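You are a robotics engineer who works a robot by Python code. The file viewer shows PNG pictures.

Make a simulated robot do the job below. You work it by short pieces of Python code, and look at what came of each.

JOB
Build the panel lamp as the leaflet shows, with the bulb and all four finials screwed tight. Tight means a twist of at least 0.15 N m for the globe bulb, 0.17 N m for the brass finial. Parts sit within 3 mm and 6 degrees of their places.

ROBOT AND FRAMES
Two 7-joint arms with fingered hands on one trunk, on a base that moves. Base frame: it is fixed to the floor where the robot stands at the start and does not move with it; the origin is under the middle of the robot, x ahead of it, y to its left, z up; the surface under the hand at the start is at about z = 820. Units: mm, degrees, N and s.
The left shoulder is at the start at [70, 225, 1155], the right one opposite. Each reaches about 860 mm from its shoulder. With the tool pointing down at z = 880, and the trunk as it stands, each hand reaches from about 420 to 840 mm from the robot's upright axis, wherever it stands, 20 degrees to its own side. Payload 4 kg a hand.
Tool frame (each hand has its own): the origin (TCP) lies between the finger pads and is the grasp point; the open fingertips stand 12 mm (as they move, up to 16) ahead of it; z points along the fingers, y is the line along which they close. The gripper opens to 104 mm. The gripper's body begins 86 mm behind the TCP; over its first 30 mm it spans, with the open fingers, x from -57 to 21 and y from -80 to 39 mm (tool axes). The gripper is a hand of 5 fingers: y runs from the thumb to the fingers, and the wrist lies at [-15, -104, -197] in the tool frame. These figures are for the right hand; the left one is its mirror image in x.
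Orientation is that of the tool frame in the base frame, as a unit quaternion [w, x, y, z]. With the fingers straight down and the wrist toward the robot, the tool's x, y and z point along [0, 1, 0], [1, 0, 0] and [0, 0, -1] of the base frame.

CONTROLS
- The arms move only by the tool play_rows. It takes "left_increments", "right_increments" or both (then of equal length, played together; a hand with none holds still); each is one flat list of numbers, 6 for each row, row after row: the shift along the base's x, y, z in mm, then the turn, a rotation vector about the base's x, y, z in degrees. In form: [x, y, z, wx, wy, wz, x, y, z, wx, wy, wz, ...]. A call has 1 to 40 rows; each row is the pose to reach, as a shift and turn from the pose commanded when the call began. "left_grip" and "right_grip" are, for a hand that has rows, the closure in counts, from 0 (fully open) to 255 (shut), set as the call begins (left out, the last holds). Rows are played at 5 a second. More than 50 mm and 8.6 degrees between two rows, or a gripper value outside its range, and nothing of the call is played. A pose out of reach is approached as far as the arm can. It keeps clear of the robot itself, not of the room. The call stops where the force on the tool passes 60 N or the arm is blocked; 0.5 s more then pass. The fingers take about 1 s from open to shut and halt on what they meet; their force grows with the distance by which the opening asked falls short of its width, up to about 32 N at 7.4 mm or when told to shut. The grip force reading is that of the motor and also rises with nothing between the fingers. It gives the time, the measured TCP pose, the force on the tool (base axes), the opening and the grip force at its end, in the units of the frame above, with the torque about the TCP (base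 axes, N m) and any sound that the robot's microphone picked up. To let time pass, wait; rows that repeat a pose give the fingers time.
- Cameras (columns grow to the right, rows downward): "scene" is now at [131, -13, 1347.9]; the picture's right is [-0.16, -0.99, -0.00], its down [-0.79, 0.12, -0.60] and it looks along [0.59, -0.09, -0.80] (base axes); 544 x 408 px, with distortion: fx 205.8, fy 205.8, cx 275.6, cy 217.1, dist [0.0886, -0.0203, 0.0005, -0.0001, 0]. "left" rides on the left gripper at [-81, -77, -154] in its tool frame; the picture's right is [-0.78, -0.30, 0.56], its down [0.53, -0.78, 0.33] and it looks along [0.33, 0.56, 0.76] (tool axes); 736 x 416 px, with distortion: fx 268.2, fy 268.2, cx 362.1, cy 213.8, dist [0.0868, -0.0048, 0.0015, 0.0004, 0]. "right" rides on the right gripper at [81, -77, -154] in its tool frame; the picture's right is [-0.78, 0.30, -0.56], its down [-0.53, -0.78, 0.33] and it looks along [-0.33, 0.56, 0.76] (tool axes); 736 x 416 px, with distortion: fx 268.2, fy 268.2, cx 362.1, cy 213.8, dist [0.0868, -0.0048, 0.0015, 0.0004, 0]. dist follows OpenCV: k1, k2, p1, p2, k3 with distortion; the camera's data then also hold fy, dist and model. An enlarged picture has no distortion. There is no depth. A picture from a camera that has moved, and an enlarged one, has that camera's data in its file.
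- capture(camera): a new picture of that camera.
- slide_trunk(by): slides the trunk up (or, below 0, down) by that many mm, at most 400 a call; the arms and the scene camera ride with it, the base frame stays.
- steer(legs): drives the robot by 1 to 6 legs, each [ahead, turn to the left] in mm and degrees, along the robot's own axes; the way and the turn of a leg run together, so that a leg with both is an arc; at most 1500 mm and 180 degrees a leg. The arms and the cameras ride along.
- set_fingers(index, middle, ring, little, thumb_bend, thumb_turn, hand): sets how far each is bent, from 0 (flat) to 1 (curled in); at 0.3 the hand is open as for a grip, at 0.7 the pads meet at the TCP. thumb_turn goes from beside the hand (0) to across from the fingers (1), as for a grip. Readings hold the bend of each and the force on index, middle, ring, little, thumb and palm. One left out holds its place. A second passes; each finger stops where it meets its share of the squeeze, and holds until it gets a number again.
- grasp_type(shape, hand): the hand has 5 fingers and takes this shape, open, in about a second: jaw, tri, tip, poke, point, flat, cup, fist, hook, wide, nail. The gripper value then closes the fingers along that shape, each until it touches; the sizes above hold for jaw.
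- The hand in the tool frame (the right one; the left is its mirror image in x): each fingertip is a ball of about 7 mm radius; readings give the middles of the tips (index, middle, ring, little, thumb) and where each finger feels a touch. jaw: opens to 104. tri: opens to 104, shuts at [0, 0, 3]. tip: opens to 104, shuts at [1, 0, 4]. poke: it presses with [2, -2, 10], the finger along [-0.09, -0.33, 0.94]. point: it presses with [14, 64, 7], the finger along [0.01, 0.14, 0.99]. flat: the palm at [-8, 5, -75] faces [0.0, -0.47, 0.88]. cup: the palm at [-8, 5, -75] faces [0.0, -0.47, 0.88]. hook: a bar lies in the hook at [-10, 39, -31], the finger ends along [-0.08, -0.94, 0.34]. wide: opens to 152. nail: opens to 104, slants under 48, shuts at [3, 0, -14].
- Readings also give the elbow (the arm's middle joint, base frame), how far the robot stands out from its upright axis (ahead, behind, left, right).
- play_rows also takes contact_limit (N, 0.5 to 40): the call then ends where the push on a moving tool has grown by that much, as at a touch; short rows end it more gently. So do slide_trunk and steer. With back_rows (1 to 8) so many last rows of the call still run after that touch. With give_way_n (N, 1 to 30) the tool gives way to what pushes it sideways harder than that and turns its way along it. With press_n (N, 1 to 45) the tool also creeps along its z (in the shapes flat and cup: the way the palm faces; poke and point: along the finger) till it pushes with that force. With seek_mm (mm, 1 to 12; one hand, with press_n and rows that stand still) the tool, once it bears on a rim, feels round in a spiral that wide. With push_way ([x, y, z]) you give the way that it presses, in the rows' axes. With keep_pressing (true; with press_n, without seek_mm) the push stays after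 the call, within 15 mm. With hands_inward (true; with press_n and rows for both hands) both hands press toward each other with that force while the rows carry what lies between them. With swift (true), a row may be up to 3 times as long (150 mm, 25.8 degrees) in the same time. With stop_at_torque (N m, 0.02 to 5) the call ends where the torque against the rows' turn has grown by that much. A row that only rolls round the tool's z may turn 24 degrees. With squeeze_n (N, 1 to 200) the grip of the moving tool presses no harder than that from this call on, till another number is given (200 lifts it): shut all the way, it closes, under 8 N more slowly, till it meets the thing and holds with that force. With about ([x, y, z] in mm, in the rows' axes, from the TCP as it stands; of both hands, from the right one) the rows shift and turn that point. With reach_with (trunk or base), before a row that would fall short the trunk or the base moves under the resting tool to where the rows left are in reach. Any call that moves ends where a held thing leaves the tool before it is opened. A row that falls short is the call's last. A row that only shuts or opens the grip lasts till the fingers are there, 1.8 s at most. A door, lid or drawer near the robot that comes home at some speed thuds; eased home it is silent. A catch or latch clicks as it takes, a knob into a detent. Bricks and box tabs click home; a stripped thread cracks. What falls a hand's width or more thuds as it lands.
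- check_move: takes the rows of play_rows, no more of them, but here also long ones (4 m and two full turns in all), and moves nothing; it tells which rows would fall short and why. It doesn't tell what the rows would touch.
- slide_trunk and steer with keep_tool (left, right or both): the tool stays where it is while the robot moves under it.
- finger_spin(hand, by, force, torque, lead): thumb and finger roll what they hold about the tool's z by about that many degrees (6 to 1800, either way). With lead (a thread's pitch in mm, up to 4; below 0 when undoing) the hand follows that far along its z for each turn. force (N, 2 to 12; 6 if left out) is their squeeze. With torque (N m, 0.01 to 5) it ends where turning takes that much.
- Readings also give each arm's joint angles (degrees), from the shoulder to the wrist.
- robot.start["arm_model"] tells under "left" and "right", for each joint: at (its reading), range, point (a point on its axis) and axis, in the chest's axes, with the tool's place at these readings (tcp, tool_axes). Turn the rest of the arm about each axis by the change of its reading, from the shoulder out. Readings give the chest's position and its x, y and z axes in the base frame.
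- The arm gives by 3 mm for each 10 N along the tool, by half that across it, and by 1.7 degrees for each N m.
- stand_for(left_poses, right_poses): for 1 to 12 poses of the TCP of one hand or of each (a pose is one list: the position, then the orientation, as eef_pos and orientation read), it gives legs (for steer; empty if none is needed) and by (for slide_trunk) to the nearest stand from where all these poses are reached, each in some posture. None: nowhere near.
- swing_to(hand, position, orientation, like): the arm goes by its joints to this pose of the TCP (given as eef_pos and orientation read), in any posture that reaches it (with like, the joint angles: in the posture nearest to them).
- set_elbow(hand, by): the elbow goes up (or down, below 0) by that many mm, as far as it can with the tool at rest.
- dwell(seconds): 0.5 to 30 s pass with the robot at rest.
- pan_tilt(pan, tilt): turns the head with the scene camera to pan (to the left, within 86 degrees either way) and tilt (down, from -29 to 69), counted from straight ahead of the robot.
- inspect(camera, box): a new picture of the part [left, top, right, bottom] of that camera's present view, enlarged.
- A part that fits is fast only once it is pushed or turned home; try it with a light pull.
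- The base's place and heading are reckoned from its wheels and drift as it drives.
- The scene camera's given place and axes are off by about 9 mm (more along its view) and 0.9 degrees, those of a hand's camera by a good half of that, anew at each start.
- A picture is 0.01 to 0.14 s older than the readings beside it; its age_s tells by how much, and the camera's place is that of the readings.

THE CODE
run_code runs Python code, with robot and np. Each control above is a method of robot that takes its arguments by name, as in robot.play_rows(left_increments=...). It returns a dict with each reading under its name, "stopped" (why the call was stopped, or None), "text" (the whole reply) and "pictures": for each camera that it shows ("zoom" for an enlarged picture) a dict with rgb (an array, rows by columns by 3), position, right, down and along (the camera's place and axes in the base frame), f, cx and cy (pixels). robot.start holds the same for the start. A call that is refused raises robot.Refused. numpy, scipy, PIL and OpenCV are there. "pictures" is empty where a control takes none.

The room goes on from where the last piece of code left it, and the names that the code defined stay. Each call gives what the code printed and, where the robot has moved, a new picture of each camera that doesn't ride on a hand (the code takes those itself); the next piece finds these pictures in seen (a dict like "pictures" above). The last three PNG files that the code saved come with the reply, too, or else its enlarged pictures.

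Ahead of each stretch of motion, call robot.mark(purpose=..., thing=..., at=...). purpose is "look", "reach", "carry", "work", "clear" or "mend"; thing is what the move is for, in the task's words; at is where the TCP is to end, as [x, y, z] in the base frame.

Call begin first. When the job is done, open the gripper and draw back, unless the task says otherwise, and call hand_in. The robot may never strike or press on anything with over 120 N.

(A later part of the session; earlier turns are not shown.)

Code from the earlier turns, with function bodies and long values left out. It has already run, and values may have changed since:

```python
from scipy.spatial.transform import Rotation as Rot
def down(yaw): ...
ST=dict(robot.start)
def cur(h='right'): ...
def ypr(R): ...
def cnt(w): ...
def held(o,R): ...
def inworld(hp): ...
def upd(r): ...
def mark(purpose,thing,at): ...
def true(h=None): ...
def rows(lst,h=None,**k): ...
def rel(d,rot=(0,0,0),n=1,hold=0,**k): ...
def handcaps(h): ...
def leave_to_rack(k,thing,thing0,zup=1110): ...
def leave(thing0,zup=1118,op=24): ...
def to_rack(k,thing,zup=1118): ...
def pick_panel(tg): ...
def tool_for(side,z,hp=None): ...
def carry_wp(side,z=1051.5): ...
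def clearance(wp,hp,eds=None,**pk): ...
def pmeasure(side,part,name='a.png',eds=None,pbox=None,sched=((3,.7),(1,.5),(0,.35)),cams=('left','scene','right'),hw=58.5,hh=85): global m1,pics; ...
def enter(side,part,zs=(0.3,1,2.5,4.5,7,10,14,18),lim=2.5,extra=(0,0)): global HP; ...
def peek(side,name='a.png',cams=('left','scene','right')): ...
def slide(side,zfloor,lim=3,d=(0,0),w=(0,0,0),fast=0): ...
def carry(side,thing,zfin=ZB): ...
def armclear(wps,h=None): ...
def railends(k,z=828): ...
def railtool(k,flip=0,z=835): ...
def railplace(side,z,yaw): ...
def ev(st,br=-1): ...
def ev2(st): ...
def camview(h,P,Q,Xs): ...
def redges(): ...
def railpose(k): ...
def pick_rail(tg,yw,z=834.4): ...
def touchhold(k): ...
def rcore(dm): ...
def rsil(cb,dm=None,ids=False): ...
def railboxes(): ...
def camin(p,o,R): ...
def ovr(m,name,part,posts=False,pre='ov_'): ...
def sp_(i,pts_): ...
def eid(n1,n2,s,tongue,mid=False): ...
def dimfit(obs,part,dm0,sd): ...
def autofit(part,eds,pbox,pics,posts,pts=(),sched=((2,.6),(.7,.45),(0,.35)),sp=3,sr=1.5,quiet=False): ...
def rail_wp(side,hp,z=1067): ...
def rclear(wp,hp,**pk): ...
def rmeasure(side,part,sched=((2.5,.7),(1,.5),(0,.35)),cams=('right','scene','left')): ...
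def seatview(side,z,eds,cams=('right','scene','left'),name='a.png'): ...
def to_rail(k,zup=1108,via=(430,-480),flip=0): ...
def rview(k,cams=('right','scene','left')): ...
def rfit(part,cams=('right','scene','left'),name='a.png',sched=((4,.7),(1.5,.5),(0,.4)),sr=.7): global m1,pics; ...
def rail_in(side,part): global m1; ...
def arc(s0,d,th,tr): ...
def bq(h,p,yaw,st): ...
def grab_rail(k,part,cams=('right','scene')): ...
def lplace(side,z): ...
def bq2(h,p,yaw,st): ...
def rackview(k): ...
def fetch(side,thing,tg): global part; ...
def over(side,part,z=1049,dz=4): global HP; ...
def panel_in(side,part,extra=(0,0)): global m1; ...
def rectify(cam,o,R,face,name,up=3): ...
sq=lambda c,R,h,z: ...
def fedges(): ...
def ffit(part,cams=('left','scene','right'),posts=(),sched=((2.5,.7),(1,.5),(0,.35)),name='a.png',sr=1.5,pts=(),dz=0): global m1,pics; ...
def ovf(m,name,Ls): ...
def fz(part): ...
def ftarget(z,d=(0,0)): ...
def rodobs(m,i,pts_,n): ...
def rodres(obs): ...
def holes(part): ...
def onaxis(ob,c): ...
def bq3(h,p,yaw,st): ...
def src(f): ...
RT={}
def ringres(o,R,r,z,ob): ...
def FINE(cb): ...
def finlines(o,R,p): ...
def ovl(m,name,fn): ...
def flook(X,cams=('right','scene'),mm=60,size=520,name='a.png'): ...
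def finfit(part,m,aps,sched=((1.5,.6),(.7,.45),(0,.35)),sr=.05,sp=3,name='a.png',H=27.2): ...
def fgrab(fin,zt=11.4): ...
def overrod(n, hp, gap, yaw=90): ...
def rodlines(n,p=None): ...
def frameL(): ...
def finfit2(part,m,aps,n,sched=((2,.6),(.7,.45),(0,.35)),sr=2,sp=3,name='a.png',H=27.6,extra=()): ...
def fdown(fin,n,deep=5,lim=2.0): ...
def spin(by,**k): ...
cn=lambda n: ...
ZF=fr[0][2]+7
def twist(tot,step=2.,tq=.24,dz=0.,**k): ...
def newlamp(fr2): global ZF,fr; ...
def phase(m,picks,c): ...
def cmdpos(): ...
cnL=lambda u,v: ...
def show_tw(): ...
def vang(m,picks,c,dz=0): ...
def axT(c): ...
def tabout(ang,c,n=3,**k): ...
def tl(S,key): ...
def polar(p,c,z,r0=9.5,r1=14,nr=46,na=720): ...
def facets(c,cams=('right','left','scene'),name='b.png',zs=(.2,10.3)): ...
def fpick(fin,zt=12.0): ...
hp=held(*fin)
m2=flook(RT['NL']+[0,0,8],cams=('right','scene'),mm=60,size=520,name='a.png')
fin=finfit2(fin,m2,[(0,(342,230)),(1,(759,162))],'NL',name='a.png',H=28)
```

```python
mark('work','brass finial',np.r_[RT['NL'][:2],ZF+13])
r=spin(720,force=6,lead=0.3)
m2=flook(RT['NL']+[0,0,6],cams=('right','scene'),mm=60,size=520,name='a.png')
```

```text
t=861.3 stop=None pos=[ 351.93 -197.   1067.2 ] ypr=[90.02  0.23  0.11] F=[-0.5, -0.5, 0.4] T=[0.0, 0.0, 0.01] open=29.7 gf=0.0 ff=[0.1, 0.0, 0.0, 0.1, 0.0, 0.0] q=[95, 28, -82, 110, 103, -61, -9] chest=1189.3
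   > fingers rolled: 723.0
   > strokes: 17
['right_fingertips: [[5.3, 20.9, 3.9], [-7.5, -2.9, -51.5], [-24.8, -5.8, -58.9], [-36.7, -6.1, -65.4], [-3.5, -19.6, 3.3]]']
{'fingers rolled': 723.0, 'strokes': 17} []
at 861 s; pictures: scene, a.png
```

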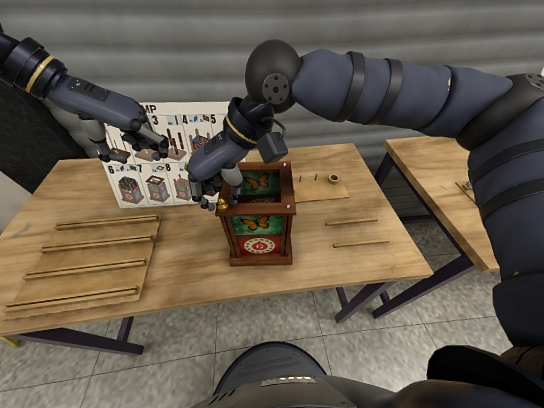

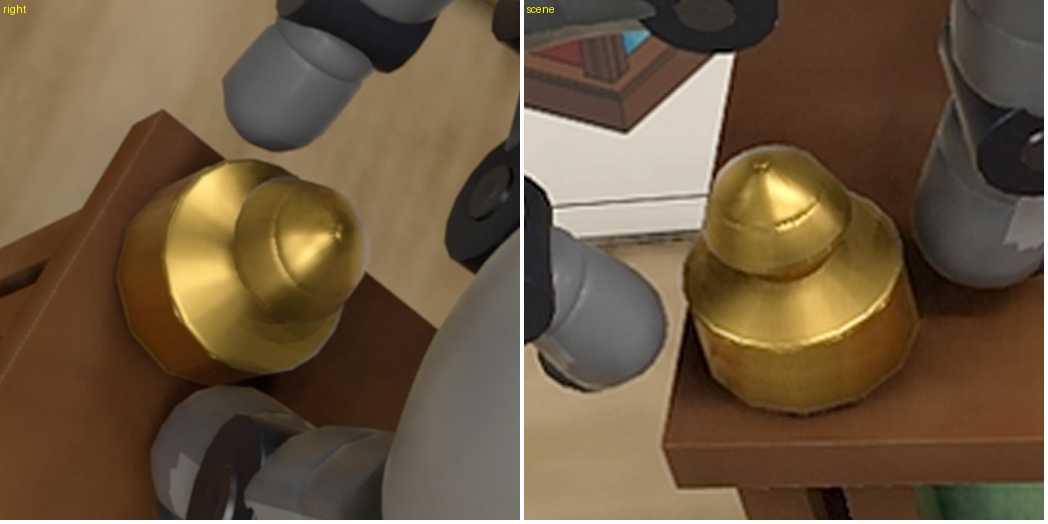

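```python
fin=finfit2((np.r_[RT['NL'][:2],ZF+2],np.eye(3)),m2,[(0,(338,232)),(1,(761,166))],'NL',name='a.png',H=28,sr=1); print('gap',fin[0][2]-ZF)
```

```text
lamp [ 406.08 -268.89] -7.87 posts {'FL': [-0.0, -0.0, -0.0], 'FR': [0.0, 0.0, -0.0], 'NL': [-0.0, -0.0, 0.0], 'NR': [-0.0, -0.0, -0.0]} 
 views [('right', [-0.57, -0.81, 0.3, -0.02, -0.01, 0.01]), ('scene', [-0.0, -0.1, -0.05, 0.0, -0.0, -0.01])]
 pts res [0.13 0.08]
 edges {('right', 'part'): (57, 0.11), ('right', 'lamp'): (82, 0.08), ('scene', 'part'): (34, 0.15), ('scene', 'lamp'): (414, 0.15)}
finial [ 351.2  -196.29 1054.75] from rod tip [ 0.38 -0.56 -6.25] tilt [-1.8 -0.5] in tool [ 0.64  0.   12.25] TCP [ 351.82 -196.32 1067.  ]
gap 1.2029926655209238
at 861 s; pictures: ov_a.png
```

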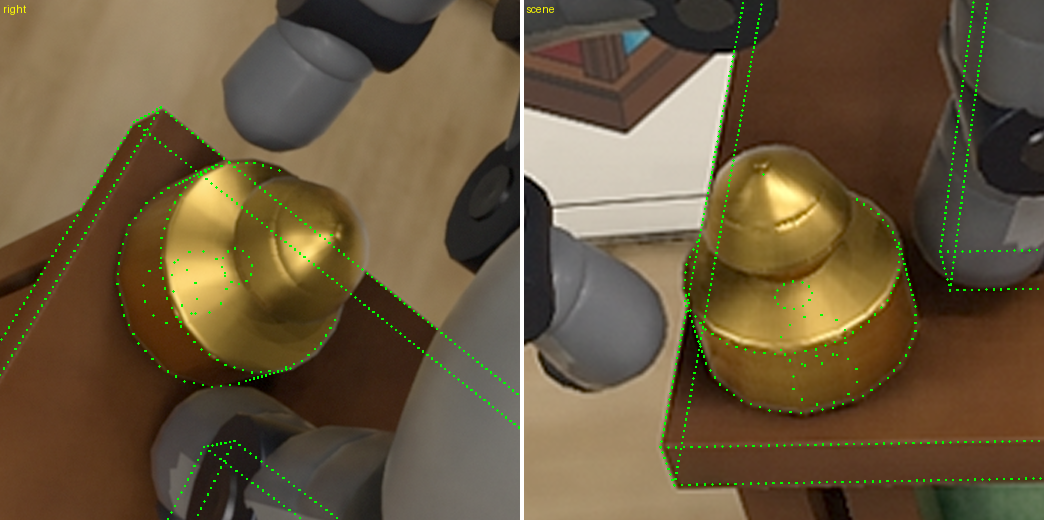

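```python
r=spin(420,force=6,lead=0.3)
m2=flook(RT['NL']+[0,0,6],cams=('right','scene'),mm=60,size=520,name='a.png')
fin=finfit2((np.r_[fin[0][:2],ZF],np.eye(3)),m2,[],'NL',name='a.png',H=28,sr=.5); print('gap',fin[0][2]-ZF)
facets(np.r_[fin[0]],cams=('right','scene'))
```

```text
t=888.3 stop=None pos=[ 351.93 -197.1  1067.1 ] ypr=[90.02  0.23  0.11] F=[0.5, 0.5, 0.4] T=[0.0, 0.0, -0.03] open=25.6 gf=0.0 ff=[0.0, 0.0, 0.1, 0.1, 0.0, 0.0] q=[95, 28, -82, 110, 103, -61, -9] chest=1189.3
   > fingers rolled: 421.0
   > strokes: 12
['right_fingertips: [[6.5, 18.9, 4.1], [-7.5, -2.9, -51.5], [-25.2, -5.0, -59.0], [-37.4, -7.3, -65.0], [-7.3, -19.0, 3.3]]']
{'fingers rolled': 421.0, 'strokes': 12} []
lamp [ 406.08 -268.89] -7.87 posts {'FL': [-0.0, -0.0, -0.0], 'FR': [0.0, 0.0, -0.0], 'NL': [-0.0, -0.0, 0.0], 'NR': [-0.0, -0.0, -0.0]} 
 views [('right', [-0.56, -0.87, 0.23, -0.02, -0.04, 0.01]), ('scene', [0.04, -0.13, -0.02, 0.0, -0.0, -0.01])]
 edges {('right', 'part'): (89, 0.1), ('right', 'lamp'): (77, 0.04), ('scene', 'part'): (37, 0.16), ('scene', 'lamp'): (426, 0.16)}
finial [ 350.88 -196.57 1054.29] from rod tip [ 0.06 -0.85 -6.71] tilt [-0.2 -0.3] in tool [ 0.94 -0.19 12.51] TCP [ 351.81 -196.42 1066.8 ]
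gap 0.7426562741270573
at 888 s; pictures: scene, a.png, ov_a.png, b.png
```

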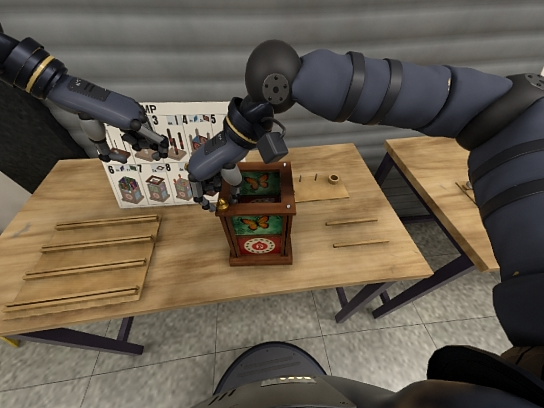

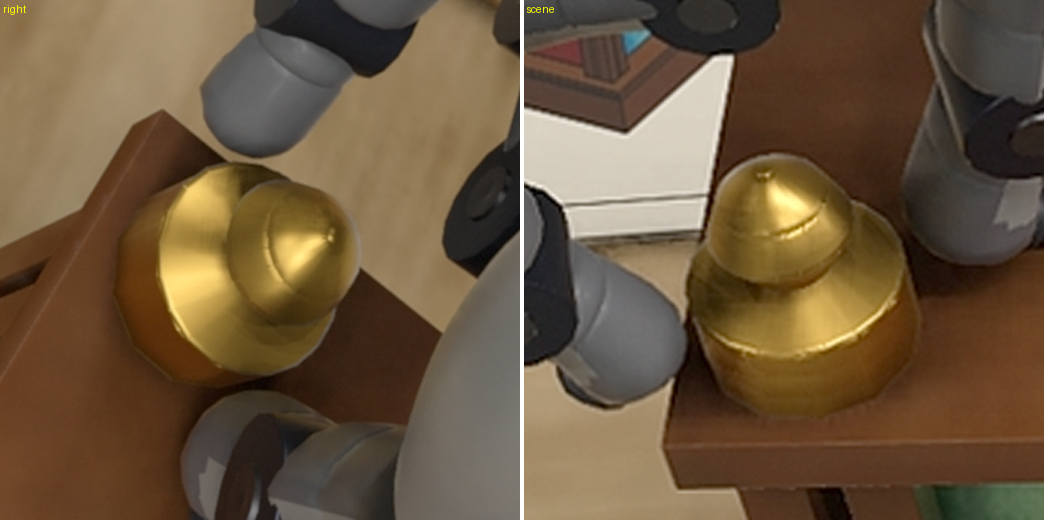

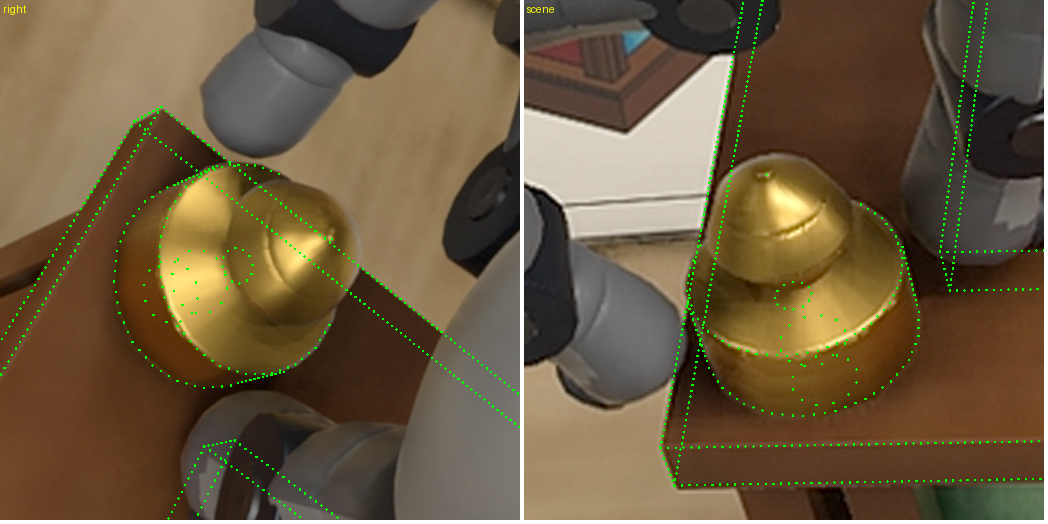

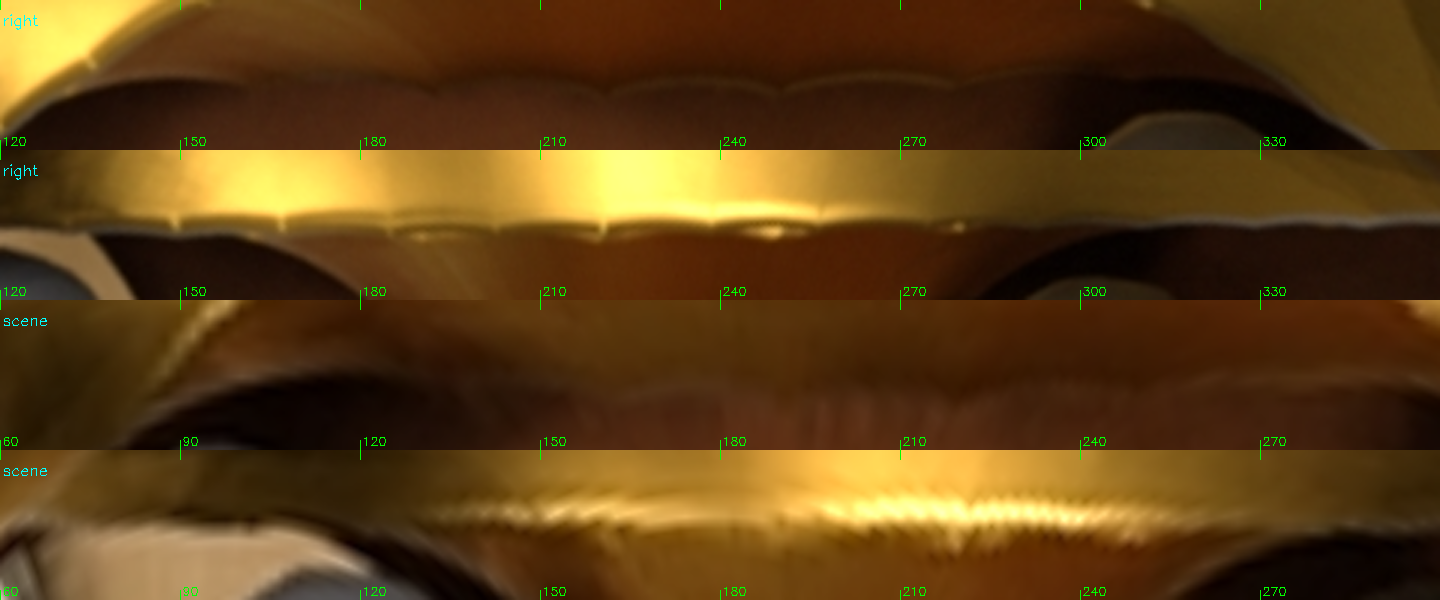

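```python
r=spin(66,force=8)
facets(np.r_[fin[0]],cams=('right','scene'))
```

```text
t=897.6 stop=None pos=[ 351.83 -197.1  1067.2 ] ypr=[90.02  0.34  0.11] F=[0.2, -0.6, 0.2] T=[0.01, 0.04, 0.0] open=27.1 gf=0.0 ff=[0.0, 0.0, 0.1, 0.0, 0.1, 0.1] q=[95, 28, -82, 110, 103, -61, -9] chest=1189.3
   > fingers rolled: 64.0
   > strokes: 3
['right_fingertips: [[6.6, 20.4, 3.8], [-8.9, -2.7, -51.1], [-25.1, -6.8, -58.3], [-37.6, -6.5, -66.3], [-7.3, -19.0, 3.3]]']
{'fingers rolled': 64.0, 'strokes': 3} []
at 898 s; pictures: scene, b.png
```

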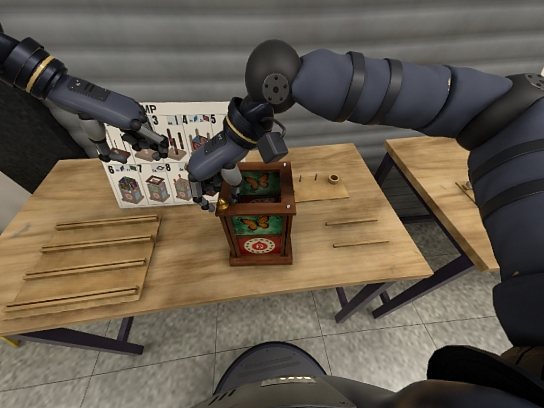

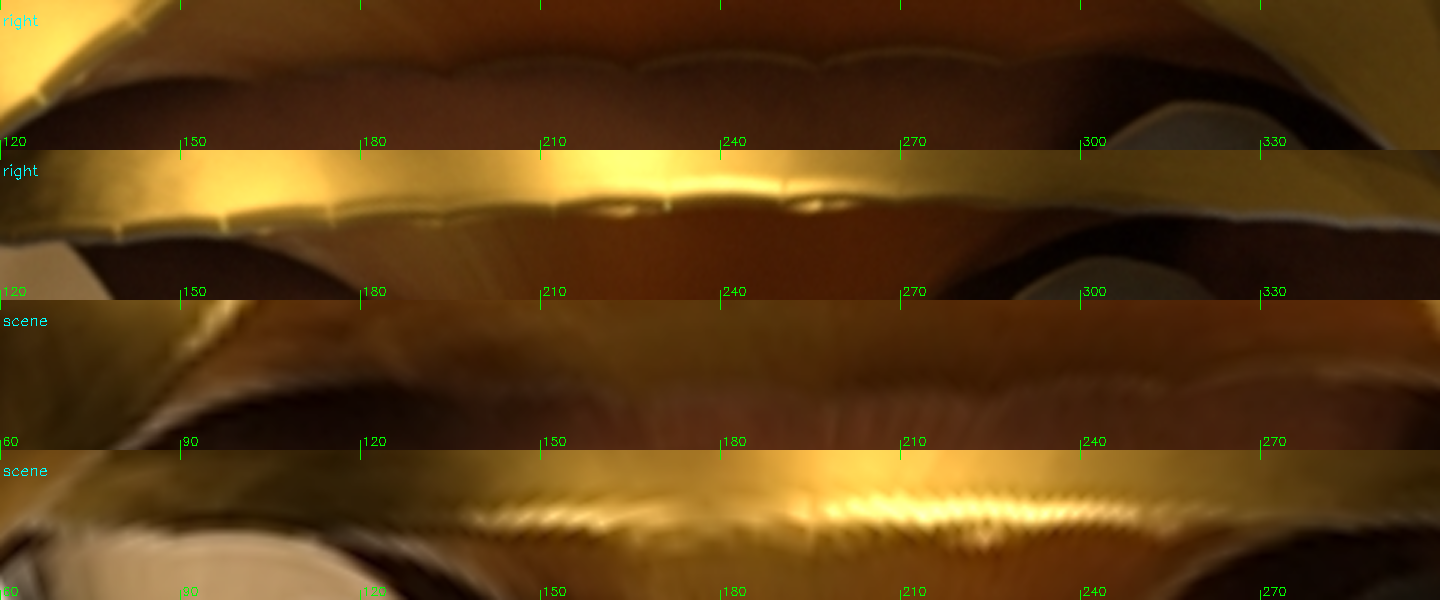

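```python
r=spin(60,force=11)
m2=flook(RT['NL']+[0,0,6],cams=('right','scene'),mm=60,size=520,name='a.png')
fin=finfit2((np.r_[fin[0][:2],ZF],np.eye(3)),m2,[],'NL',name='a.png',H=28,sr=.2); print('gap',fin[0][2]-ZF)
facets(np.r_[fin[0]],cams=('right','scene'))
```

```text
t=906.9 stop=None pos=[ 351.83 -197.1  1067.1 ] ypr=[90.02  0.23  0.11] F=[-0.2, 0.5, -0.2] T=[0.01, 0.01, -0.01] open=25.9 gf=0.0 ff=[0.0, 0.0, 0.0, 0.1, 0.0, 0.0] q=[95, 28, -82, 110, 103, -61, -9] chest=1189.3
   > fingers rolled: 59.0
   > strokes: 3
['right_fingertips: [[6.6, 20.4, 3.8], [-7.7, -3.0, -51.6], [-25.0, -6.4, -59.9], [-37.3, -7.4, -64.8], [-7.3, -19.0, 3.3]]']
{'fingers rolled': 59.0, 'strokes': 3} []
lamp [ 406.08 -268.89] -7.87 posts {'FL': [-0.0, -0.0, -0.0], 'FR': [0.0, 0.0, -0.0], 'NL': [-0.0, -0.0, 0.0], 'NR': [-0.0, -0.0, -0.0]} 
 views [('right', [-0.55, -0.76, 0.21, -0.02, -0.04, 0.02]), ('scene', [0.04, -0.12, -0.01, -0.0, -0.0, -0.01])]
 edges {('right', 'part'): (86, 0.11), ('right', 'lamp'): (79, 0.05), ('scene', 'part'): (35, 0.18), ('scene', 'lamp'): (413, 0.15)}
finial [ 350.91 -196.44 1054.  ] from rod tip [ 0.09 -0.72 -7.  ] tilt [-0. -0.] in tool [ 0.9  -0.09 12.77] TCP [ 351.79 -196.39 1066.78]
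gap 0.451152510379643
at 907 s; pictures: scene, a.png, ov_a.png, b.png
```

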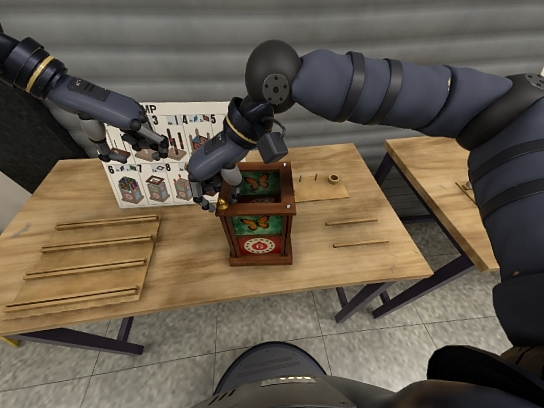

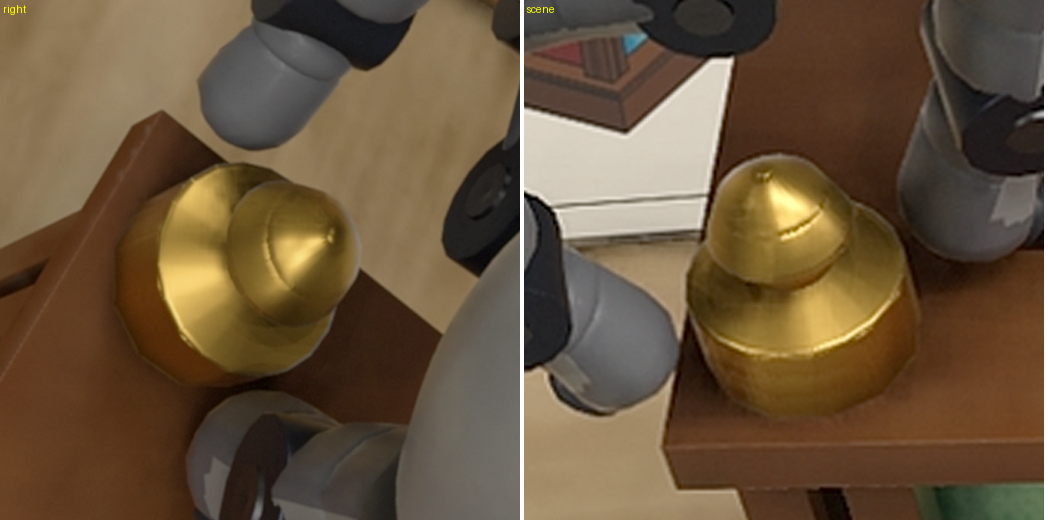

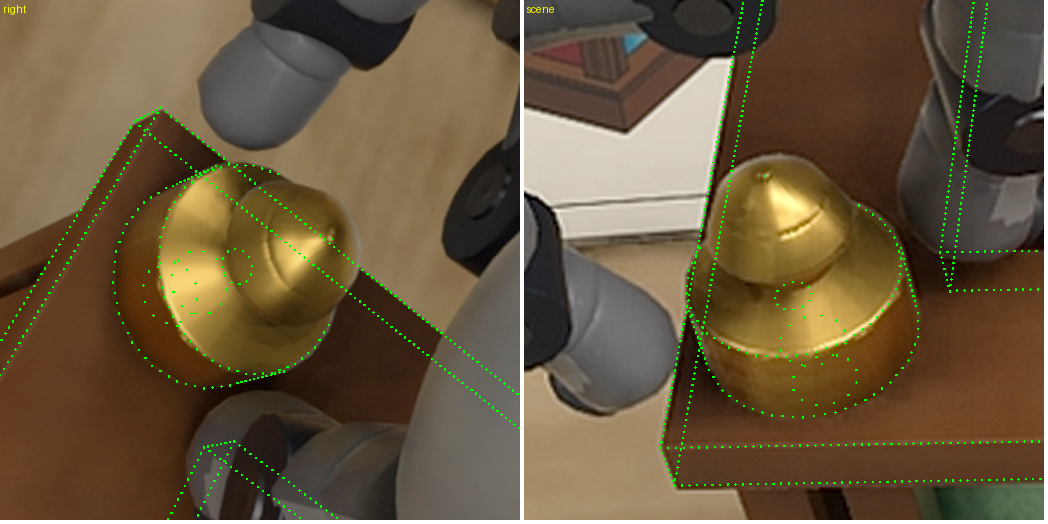

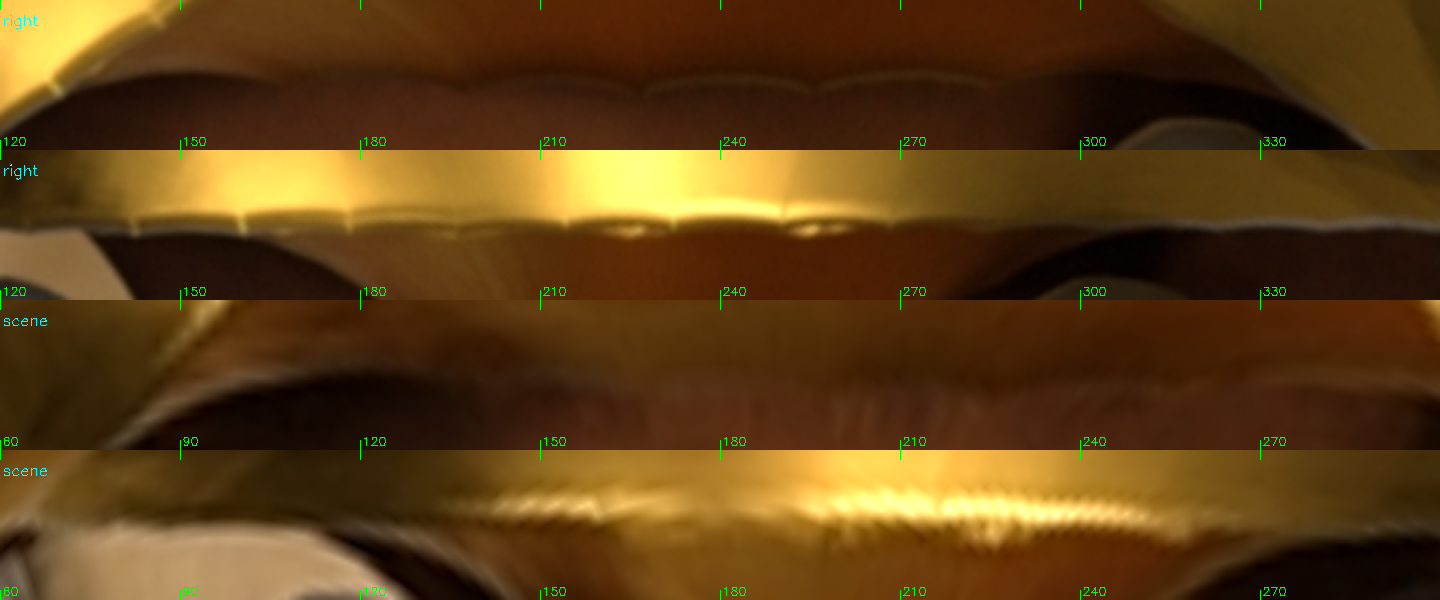

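```python
c=np.r_[fin[0][:2],ZF]
def totri(c):
    hp=held(c,np.eye(3))[0]; P,Q=true(); d=Q@(hp-[0,0,44]); print(d.round(2))
    mark('reach','brass finial',c+[0,0,19.5])
    rel(d,n=3,grip=cnt(50),quiet=True)
    upd(robot.grasp_type(shape='tri',hand='right'))
    rows([[0,0,z] for z in(-1,-4,-10,-17,-22,-24,-24)],grip=cnt(30),squeeze_n=13)
totri(c)
m2=flook(c+[0,0,13],cams=('right','scene'),mm=60,size=520,name='a.png')
fin=finfit2((fin[0],np.eye(3)),m2,[],'NL',name='a.png',H=28,sr=.2); print(cmdpos()-c)
```

```text
[-0.94 -0.17 30.77]
t=912.6 stop=None pos=[ 350.83 -196.79 1073.2 ] ypr=[90.02  0.34  0.11] F=[0.1, 0.3, 0.5] T=[-0.04, -0.01, -0.05] open=29.9 gf=0.0 ff=[0.0, 0.0, 0.0, 0.1, 0.1, 0.0] q=[95, 28, -81, 110, 103, -62, -8] chest=1189.3
   > right joints allow a turn about the tool's z of: [180.0, -160.0]
lamp [ 406.08 -268.89] -7.87 posts {'FL': [-0.0, -0.0, -0.0], 'FR': [0.0, 0.0, -0.0], 'NL': [-0.0, -0.0, 0.0], 'NR': [-0.0, -0.0, -0.0]} 
 views [('right', [-0.62, -0.07, -0.37, -0.01, -0.02, 0.01]), ('scene', [0.02, -0.16, -0.0, -0.0, 0.0, -0.01])]
 edges {('right', 'part'): (80, 0.12), ('right', 'lamp'): (76, 0.05), ('scene', 'part'): (39, 0.2), ('scene', 'lamp'): (445, 0.14)}
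finial [ 351.08 -196.5  1053.75] from rod tip [ 0.26 -0.78 -7.25] tilt [-0. -0.] in tool [-0.65  0.31 19.02] TCP [ 350.45 -196.89 1072.77]
[-0.13  0.4  20.33]
at 913 s; pictures: scene, a.png, ov_a.png
```

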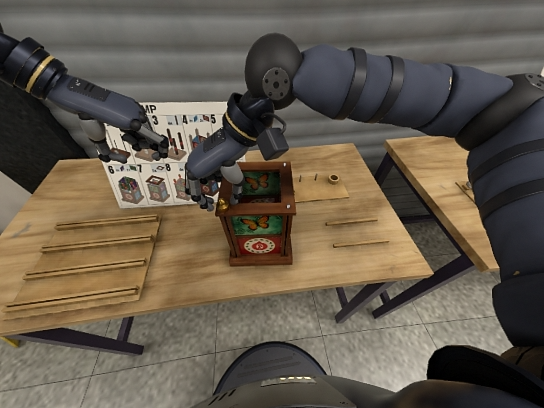

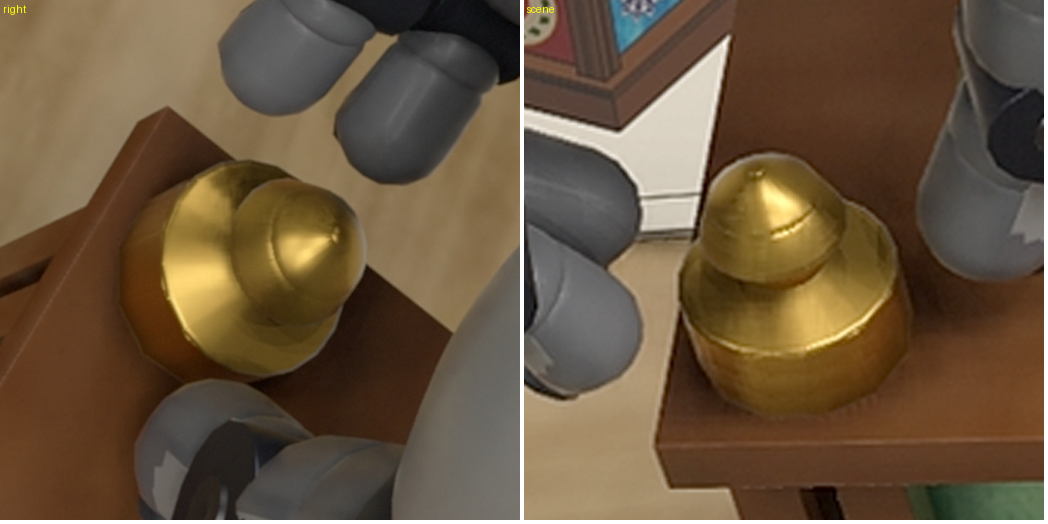

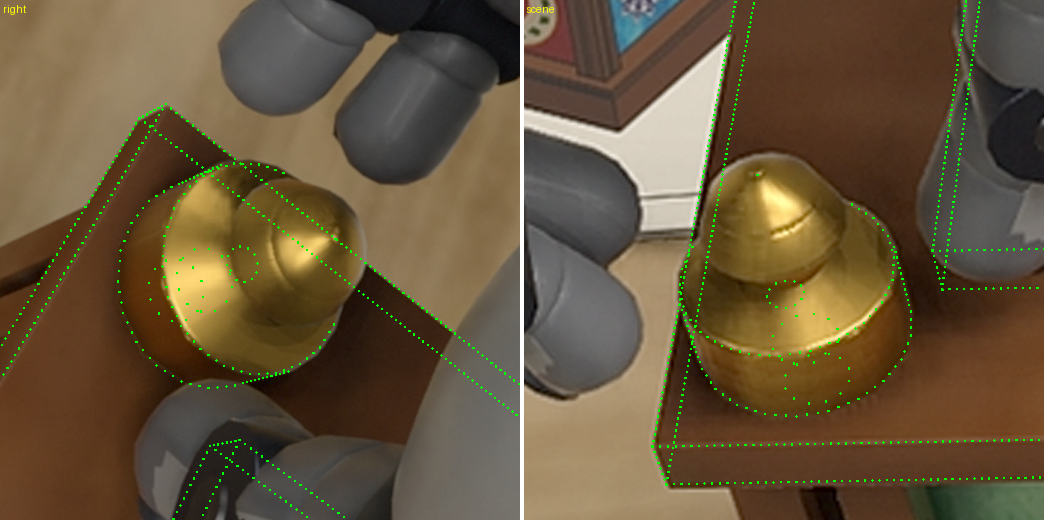

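```python
mark('work','brass finial',c+[0,0,17])
rows([[0.3,0,0]]*2,grip=255,squeeze_n=13); show_tw()
r=rows([[0,0,0]]*4,press_n=30,keep_pressing=True); show_tw(); print(cmdpos()-c,cur('right')[0]-c)
m=flook(c+[0,0,12],cams=('right','scene'),mm=60,size=520)
```

```text
t=914.1 stop=None pos=[ 350.06 -194.58 1073.1 ] ypr=[90.02  0.34  0.11] F=[-0.1, 2.0, 2.3] T=[0.11, -0.01, -0.01] open=9.6 gf=10.1 ff=[3.9, 6.4, 0.0, 0.1, 8.5, 0.0] q=[95, 28, -81, 110, 103, -62, -8] chest=1189.3
   > right joints allow a turn about the tool's z of: [180.0, -160.0]
   yaw 90.01667515407321 pos [ 350.06 -194.58 1073.1 ] Tz -0.01 F [-0.1, 2.0, 2.3] ff [3.9, 6.4, 0.0, 0.1, 8.5, 0.0] 
   tips [[9.0, 8.9, 3.8], [-9.2, 12.1, 3.6], [-0.5, -14.0, 2.4]] touch [[5.5, 5.6, 4.0], [-6.1, 8.7, 11.0], None, None, [0.5, -9.5, 2.5]] stop None
t=915.1 stop=None pos=[ 350.66 -194.99 1071.6 ] ypr=[89.9   1.14 -0.58] F=[-0.2, 0.2, 28.9] T=[0.07, -0.05, 0.01] open=8.6 gf=12.6 ff=[13.6, 14.4, 0.1, 0.1, 23.7, 0.1] q=[94, 28, -81, 110, 102, -61, -8] chest=1189.6
   > right joints allow a turn about the tool's z of: [180.0, -160.0]
   yaw 89.9020870708844 pos [ 350.66 -194.99 1071.6 ] Tz 0.01 F [-0.2, 0.2, 28.9] ff [13.6, 14.4, 0.1, 0.1, 23.7, 0.1] 
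   tips [[8.5, 7.8, 2.8], [-8.3, 10.5, 3.9], [-0.4, -13.9, 4.0]] touch [[6.5, 5.6, 5.9], [-6.5, 7.9, 10.2], None, None, [-1.2, -11.1, 3.5]] stop None
[0.83 0.5  3.4 ] [-0.25  1.45 18.05]
at 915 s; pictures: scene, a.png
```

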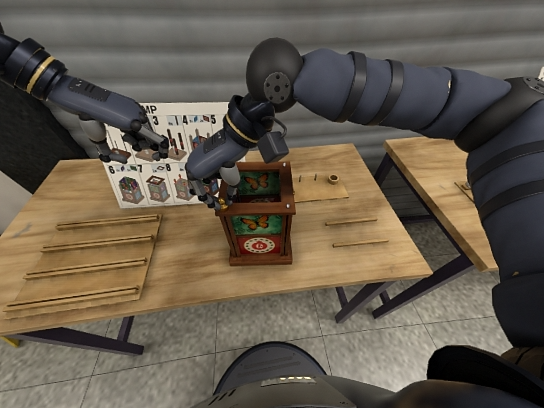

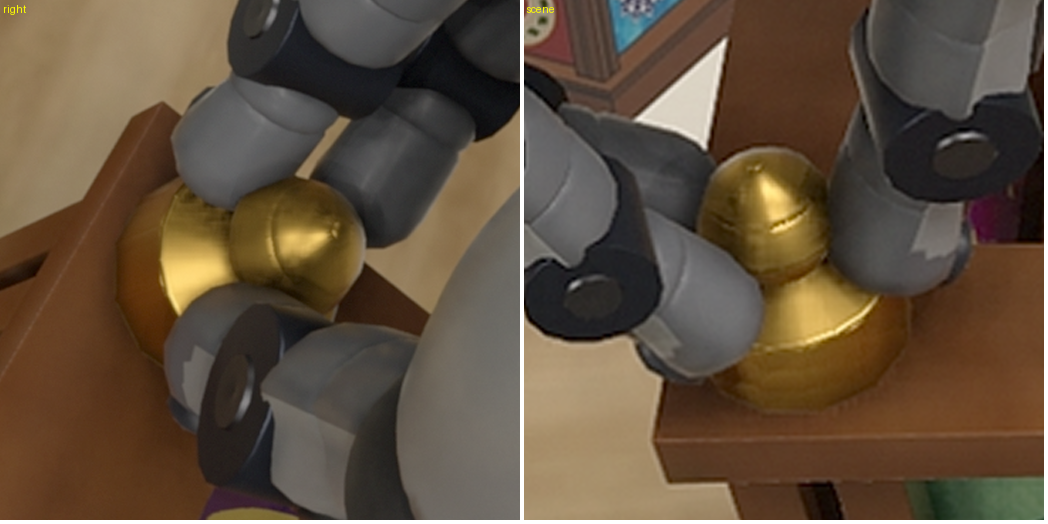

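```python
r=rows([[0,0,0,0,0,-a] for a in(12,26,40,52)],press_n=30,stop_at_torque=0.2); show_tw(); print(cmdpos()-c,cur('right')[0]-c, axT(c))
m=flook(c+[0,0,12],cams=('right','scene'),mm=60,size=520)
facets(np.r_[fin[0]],cams=('right','scene'))
```

```text
t=916.9 stop=stopped in row 4 (right hand): the torque grew by the amount asked; the commanded pose is now the measured one pos=[ 350.27 -193.48 1072.3 ] ypr=[38.76  1.4  -1.32] F=[-2.7, 1.6, 4.0] T=[0.08, -0.08, 0.11] open=7.2 gf=12.8 ff=[7.9, 11.9, 0.0, 0.0, 17.7, 0.0] q=[103, 24, -87, 124, 70, -72, 67] chest=1189.3
   > right joints allow a turn about the tool's z of: [130.0, -210.0]
   > stopped in row 4 (right hand): the torque grew by the amount asked; the commanded pose is now the measured one
   yaw 38.76217370769303 pos [ 350.27 -193.48 1072.3 ] Tz 0.11 F [-2.7, 1.6, 4.0] ff [7.9, 11.9, 0.0, 0.0, 17.7, 0.0] 
   tips [[7.6, 5.6, 4.1], [-8.8, 11.9, 4.3], [-6.7, -14.7, 2.8]] touch [[5.5, 6.3, 8.6], [-6.4, 10.3, 10.3], None, None, [-4.8, -9.6, 2.9]] stop stopped in row 4 (right hand): the torque grew by the amount asked; the commanded pose is now the measured one
[ 1.19  3.07 17.52] [-0.64  2.96 18.75] 0.117
at 917 s; pictures: scene, a.png, b.png
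```

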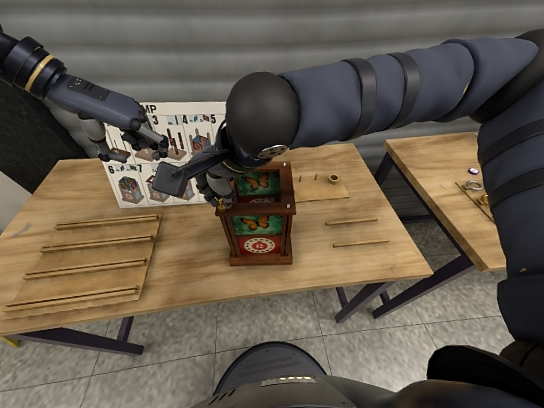

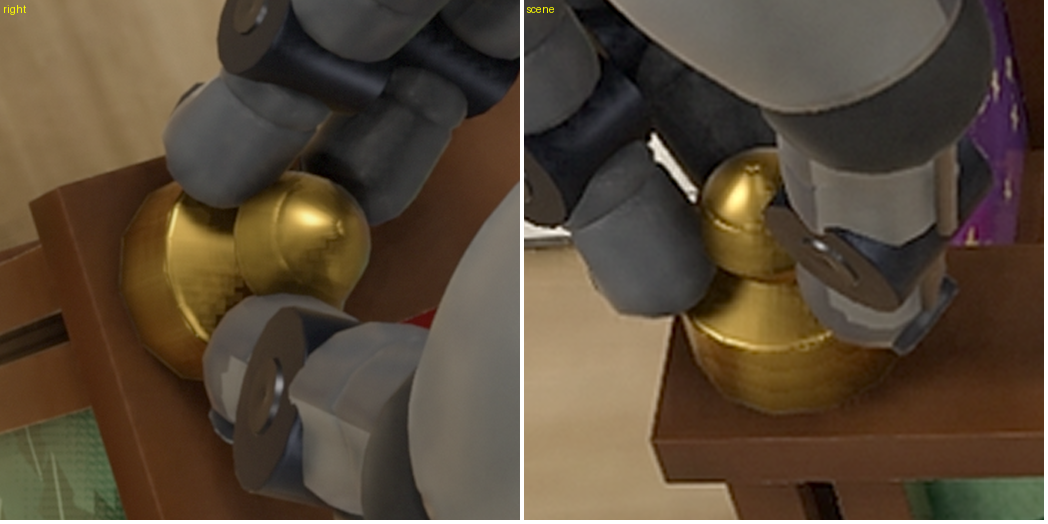

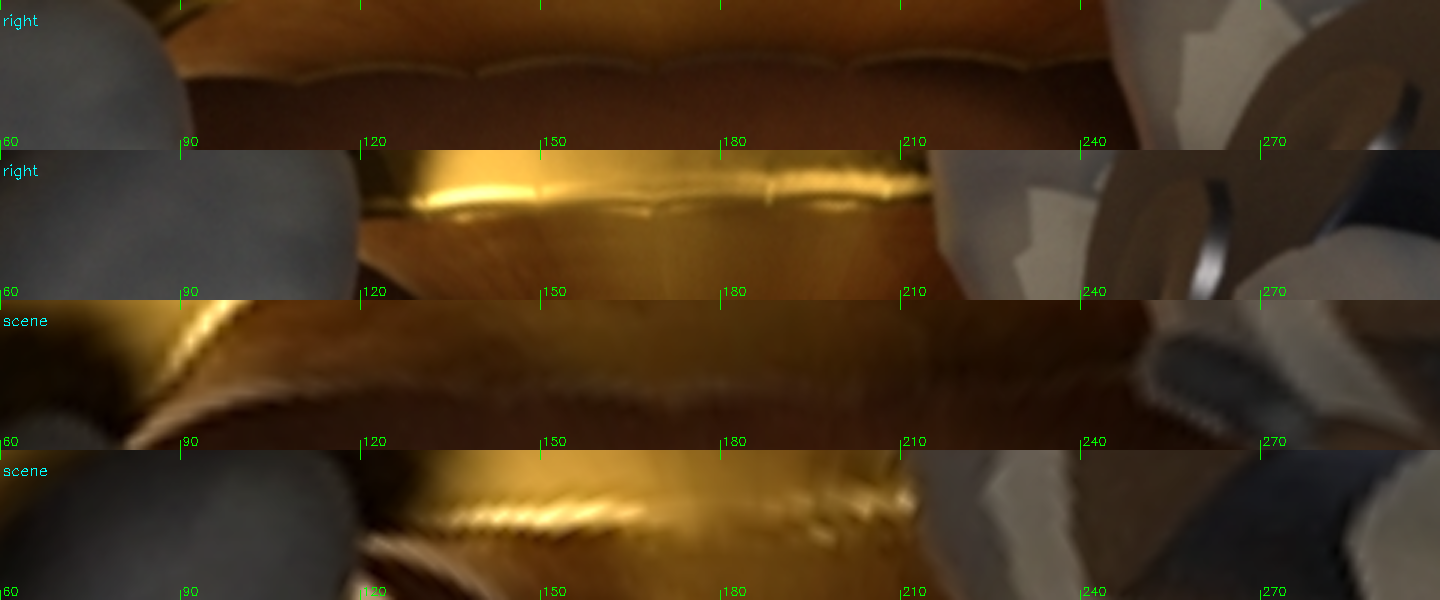

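```python
P=cmdpos(); d=c+[0,0.6,19.6]-P
rows([[d[0]*a,d[1]*a,d[2],0,0,w] for a,w in((0,0),(.3,0),(.6,8),(1,20),(1,30),(1,34),(1,34))],grip=cnt(30)); show_tw()
m2=flook(c+[0,0,13],cams=('right','scene'),mm=60,size=520,name='a.png')
fin=finfit2((fin[0],np.eye(3)),m2,[],'NL',name='a.png',H=28,sr=.2); print(cmdpos()-c)
facets(np.r_[fin[0]],cams=('right','scene'))
```

```text
t=918.7 stop=None pos=[ 351.35 -195.79 1073.  ] ypr=[72.31  1.77 -0.52] F=[0.1, 0.5, -0.6] T=[0.0, 0.01, -0.01] open=31.1 gf=0.1 ff=[0.0, 0.1, 0.0, 0.0, 0.0, 0.1] q=[98, 30, -84, 117, 89, -59, 18] chest=1189.3
   > right joints allow a turn about the tool's z of: [170.0, -180.0]
   yaw 72.3072656509023 pos [ 351.35 -195.79 1073.  ] Tz -0.01 F [0.1, 0.5, -0.6] ff [0.0, 0.1, 0.0, 0.0, 0.0, 0.1] 
   tips [[8.5, 21.5, 4.5], [-8.4, 22.5, 3.7], [-0.6, -22.7, 2.6]] touch None stop None
lamp [ 406.08 -268.89] -7.87 posts {'FL': [-0.0, -0.0, -0.0], 'FR': [0.0, 0.0, -0.0], 'NL': [-0.0, -0.0, 0.0], 'NR': [-0.0, -0.0, -0.0]} 
 views [('right', [0.41, -0.5, -0.88, -0.0, -0.01, 0.0]), ('scene', [0.07, -0.12, -0.01, 0.0, 0.0, -0.01])]
 edges {('right', 'part'): (81, 0.11), ('right', 'lamp'): (64, 0.06), ('scene', 'part'): (34, 0.16), ('scene', 'lamp'): (364, 0.14)}
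finial [ 350.7  -196.49 1054.27] from rod tip [-0.12 -0.76 -6.73] tilt [-0. -0.] in tool [ 0.24 -1.51 16.86] TCP [ 351.24 -195.66 1071.18]
[ 0.42  0.8  19.65]
at 919 s; pictures: scene, a.png, ov_a.png, b.png
```

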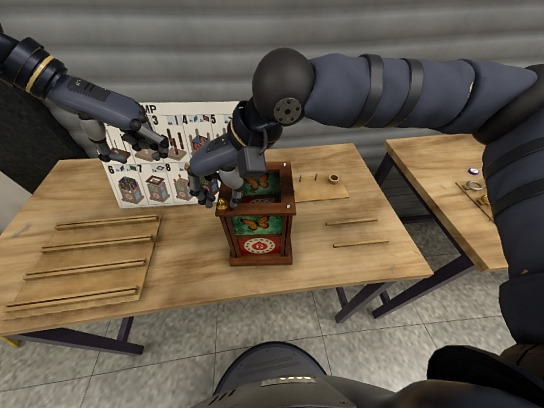

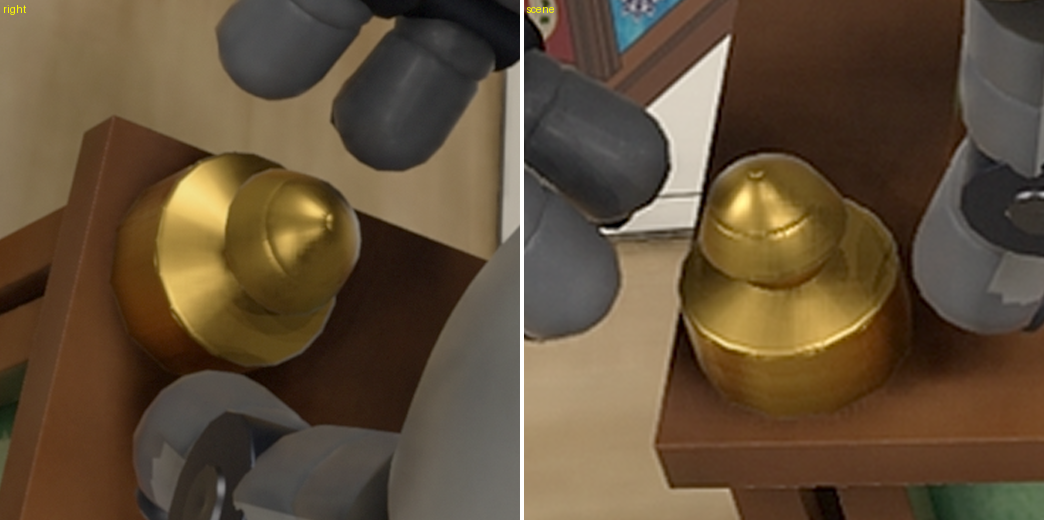

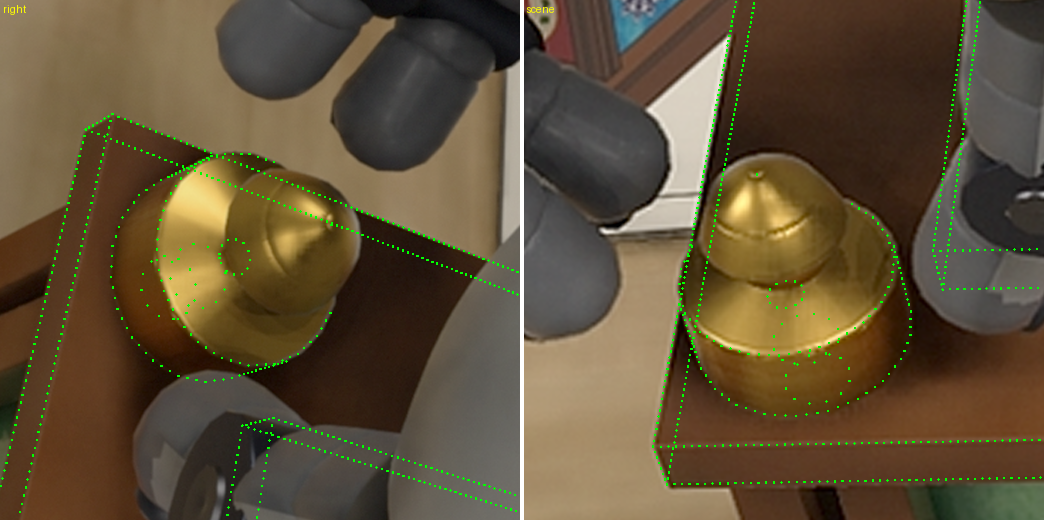

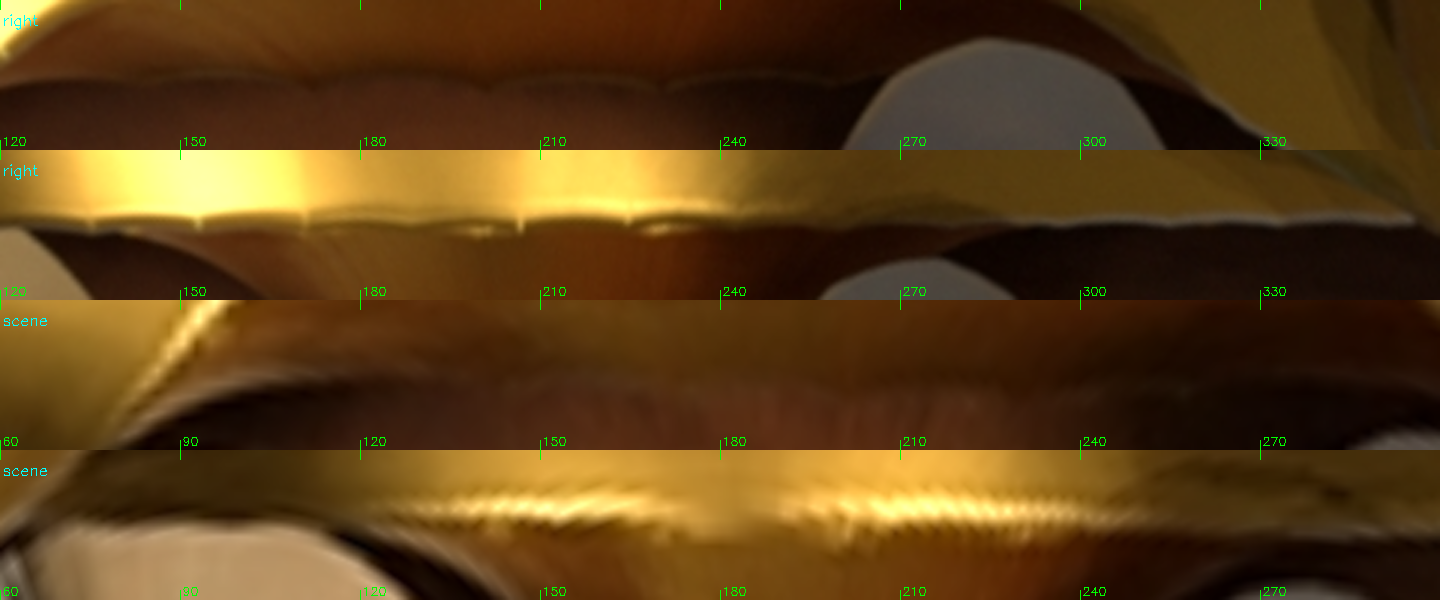

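```python
def tight(c,fin,tq=0.2,press=30,angs=(12,26,40,52)):
    P,Q=true(); yw=ypr(Q)[0]; Qd=down(yw); d=np.r_[fin[0][:2],ZF]-Qd@[0,-.8,19.3]-P; w=np.degrees(Rot.from_matrix(Qd@cur('right')[1].T).as_rotvec()); w[2]=0; print('fix',d.round(1),w.round(1))
    mark('work','brass finial',c+[0,0,18])
    rows([list(d)+list(w)]*3,grip=255,squeeze_n=13,quiet=True); show_tw()
    rows([[0,0,0]]*4,press_n=press,keep_pressing=True,quiet=True); show_tw()
    ff=ST['right_finger forces']; F=ST['right_contact_force']
    if min(ff[0],ff[1],ff[4])<6 or np.hypot(*F[:2])>7: print('not twisted'); return
    r=rows([[0,0,0,0,0,-a] for a in angs],press_n=press,stop_at_torque=tq); show_tw(); print(cmdpos()-c,cur('right')[0]-c, axT(c)); return r
r=tight(c,fin)
m=flook(c+[0,0,12],cams=('right','scene'),mm=60,size=520)
facets(np.r_[fin[0]],cams=('right','scene'))
```

```text
fix [-0.3 -0.1  1.7] [-1.8  0.5  0. ]
   yaw 72.53398890089325 pos [ 349.75 -195.77 1074.7 ] Tz -0.01 F [1.1, 1.6, 1.1] ff [2.9, 1.1, 0.0, 0.1, 1.2, 0.0] 
   tips [[8.8, 8.5, 4.4], [-8.4, 11.4, 4.8], [-0.2, -15.3, 2.3]] touch [[7.0, 6.8, 7.2], [-5.6, 9.6, 11.7], None, None, [-0.4, -9.0, 3.0]] stop None
   yaw 72.3072656509023 pos [ 349.26 -194.97 1072.8 ] Tz -0.02 F [1.9, 2.6, 28.3] ff [19.7, 17.5, 0.0, 0.1, 15.4, 0.0] 
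   tips [[7.4, 5.3, 4.9], [-9.6, 10.5, 2.6], [-0.2, -15.3, 2.3]] touch [[5.3, 3.6, 6.2], [-5.9, 7.4, 9.0], None, None, [0.1, -11.5, 2.1]] stop None
t=922.3 stop=stopped in row 4 (right hand): the torque grew by the amount asked; the commanded pose is now the measured one pos=[ 350.99 -191.99 1073.4 ] ypr=[32.36  1.73 -1.36] F=[-0.8, 1.1, 3.5] T=[0.09, -0.12, 0.08] open=6.6 gf=13.0 ff=[6.4, 13.6, 0.0, 0.0, 14.3, 0.1] q=[103, 22, -87, 124, 68, -76, 74] chest=1189.5
   > right joints allow a turn about the tool's z of: [130.0, -220.0]
   > stopped in row 4 (right hand): the torque grew by the amount asked; the commanded pose is now the measured one
   yaw 32.35511977831142 pos [ 350.99 -191.99 1073.4 ] Tz 0.08 F [-0.8, 1.1, 3.5] ff [6.4, 13.6, 0.0, 0.0, 14.3, 0.1] 
   tips [[8.1, 2.6, 3.0], [-8.1, 11.2, 3.1], [-4.4, -15.1, 3.1]] touch [[3.6, 2.7, 7.6], [-7.3, 8.5, 10.0], None, None, [-4.6, -11.2, 2.0]] stop stopped in row 4 (right hand): the torque grew by the amount asked; the commanded pose is now the measured one
[ 1.35  4.1  17.2 ] [ 0.08  4.45 19.85] 0.084
at 922 s; pictures: scene, a.png, b.png
```

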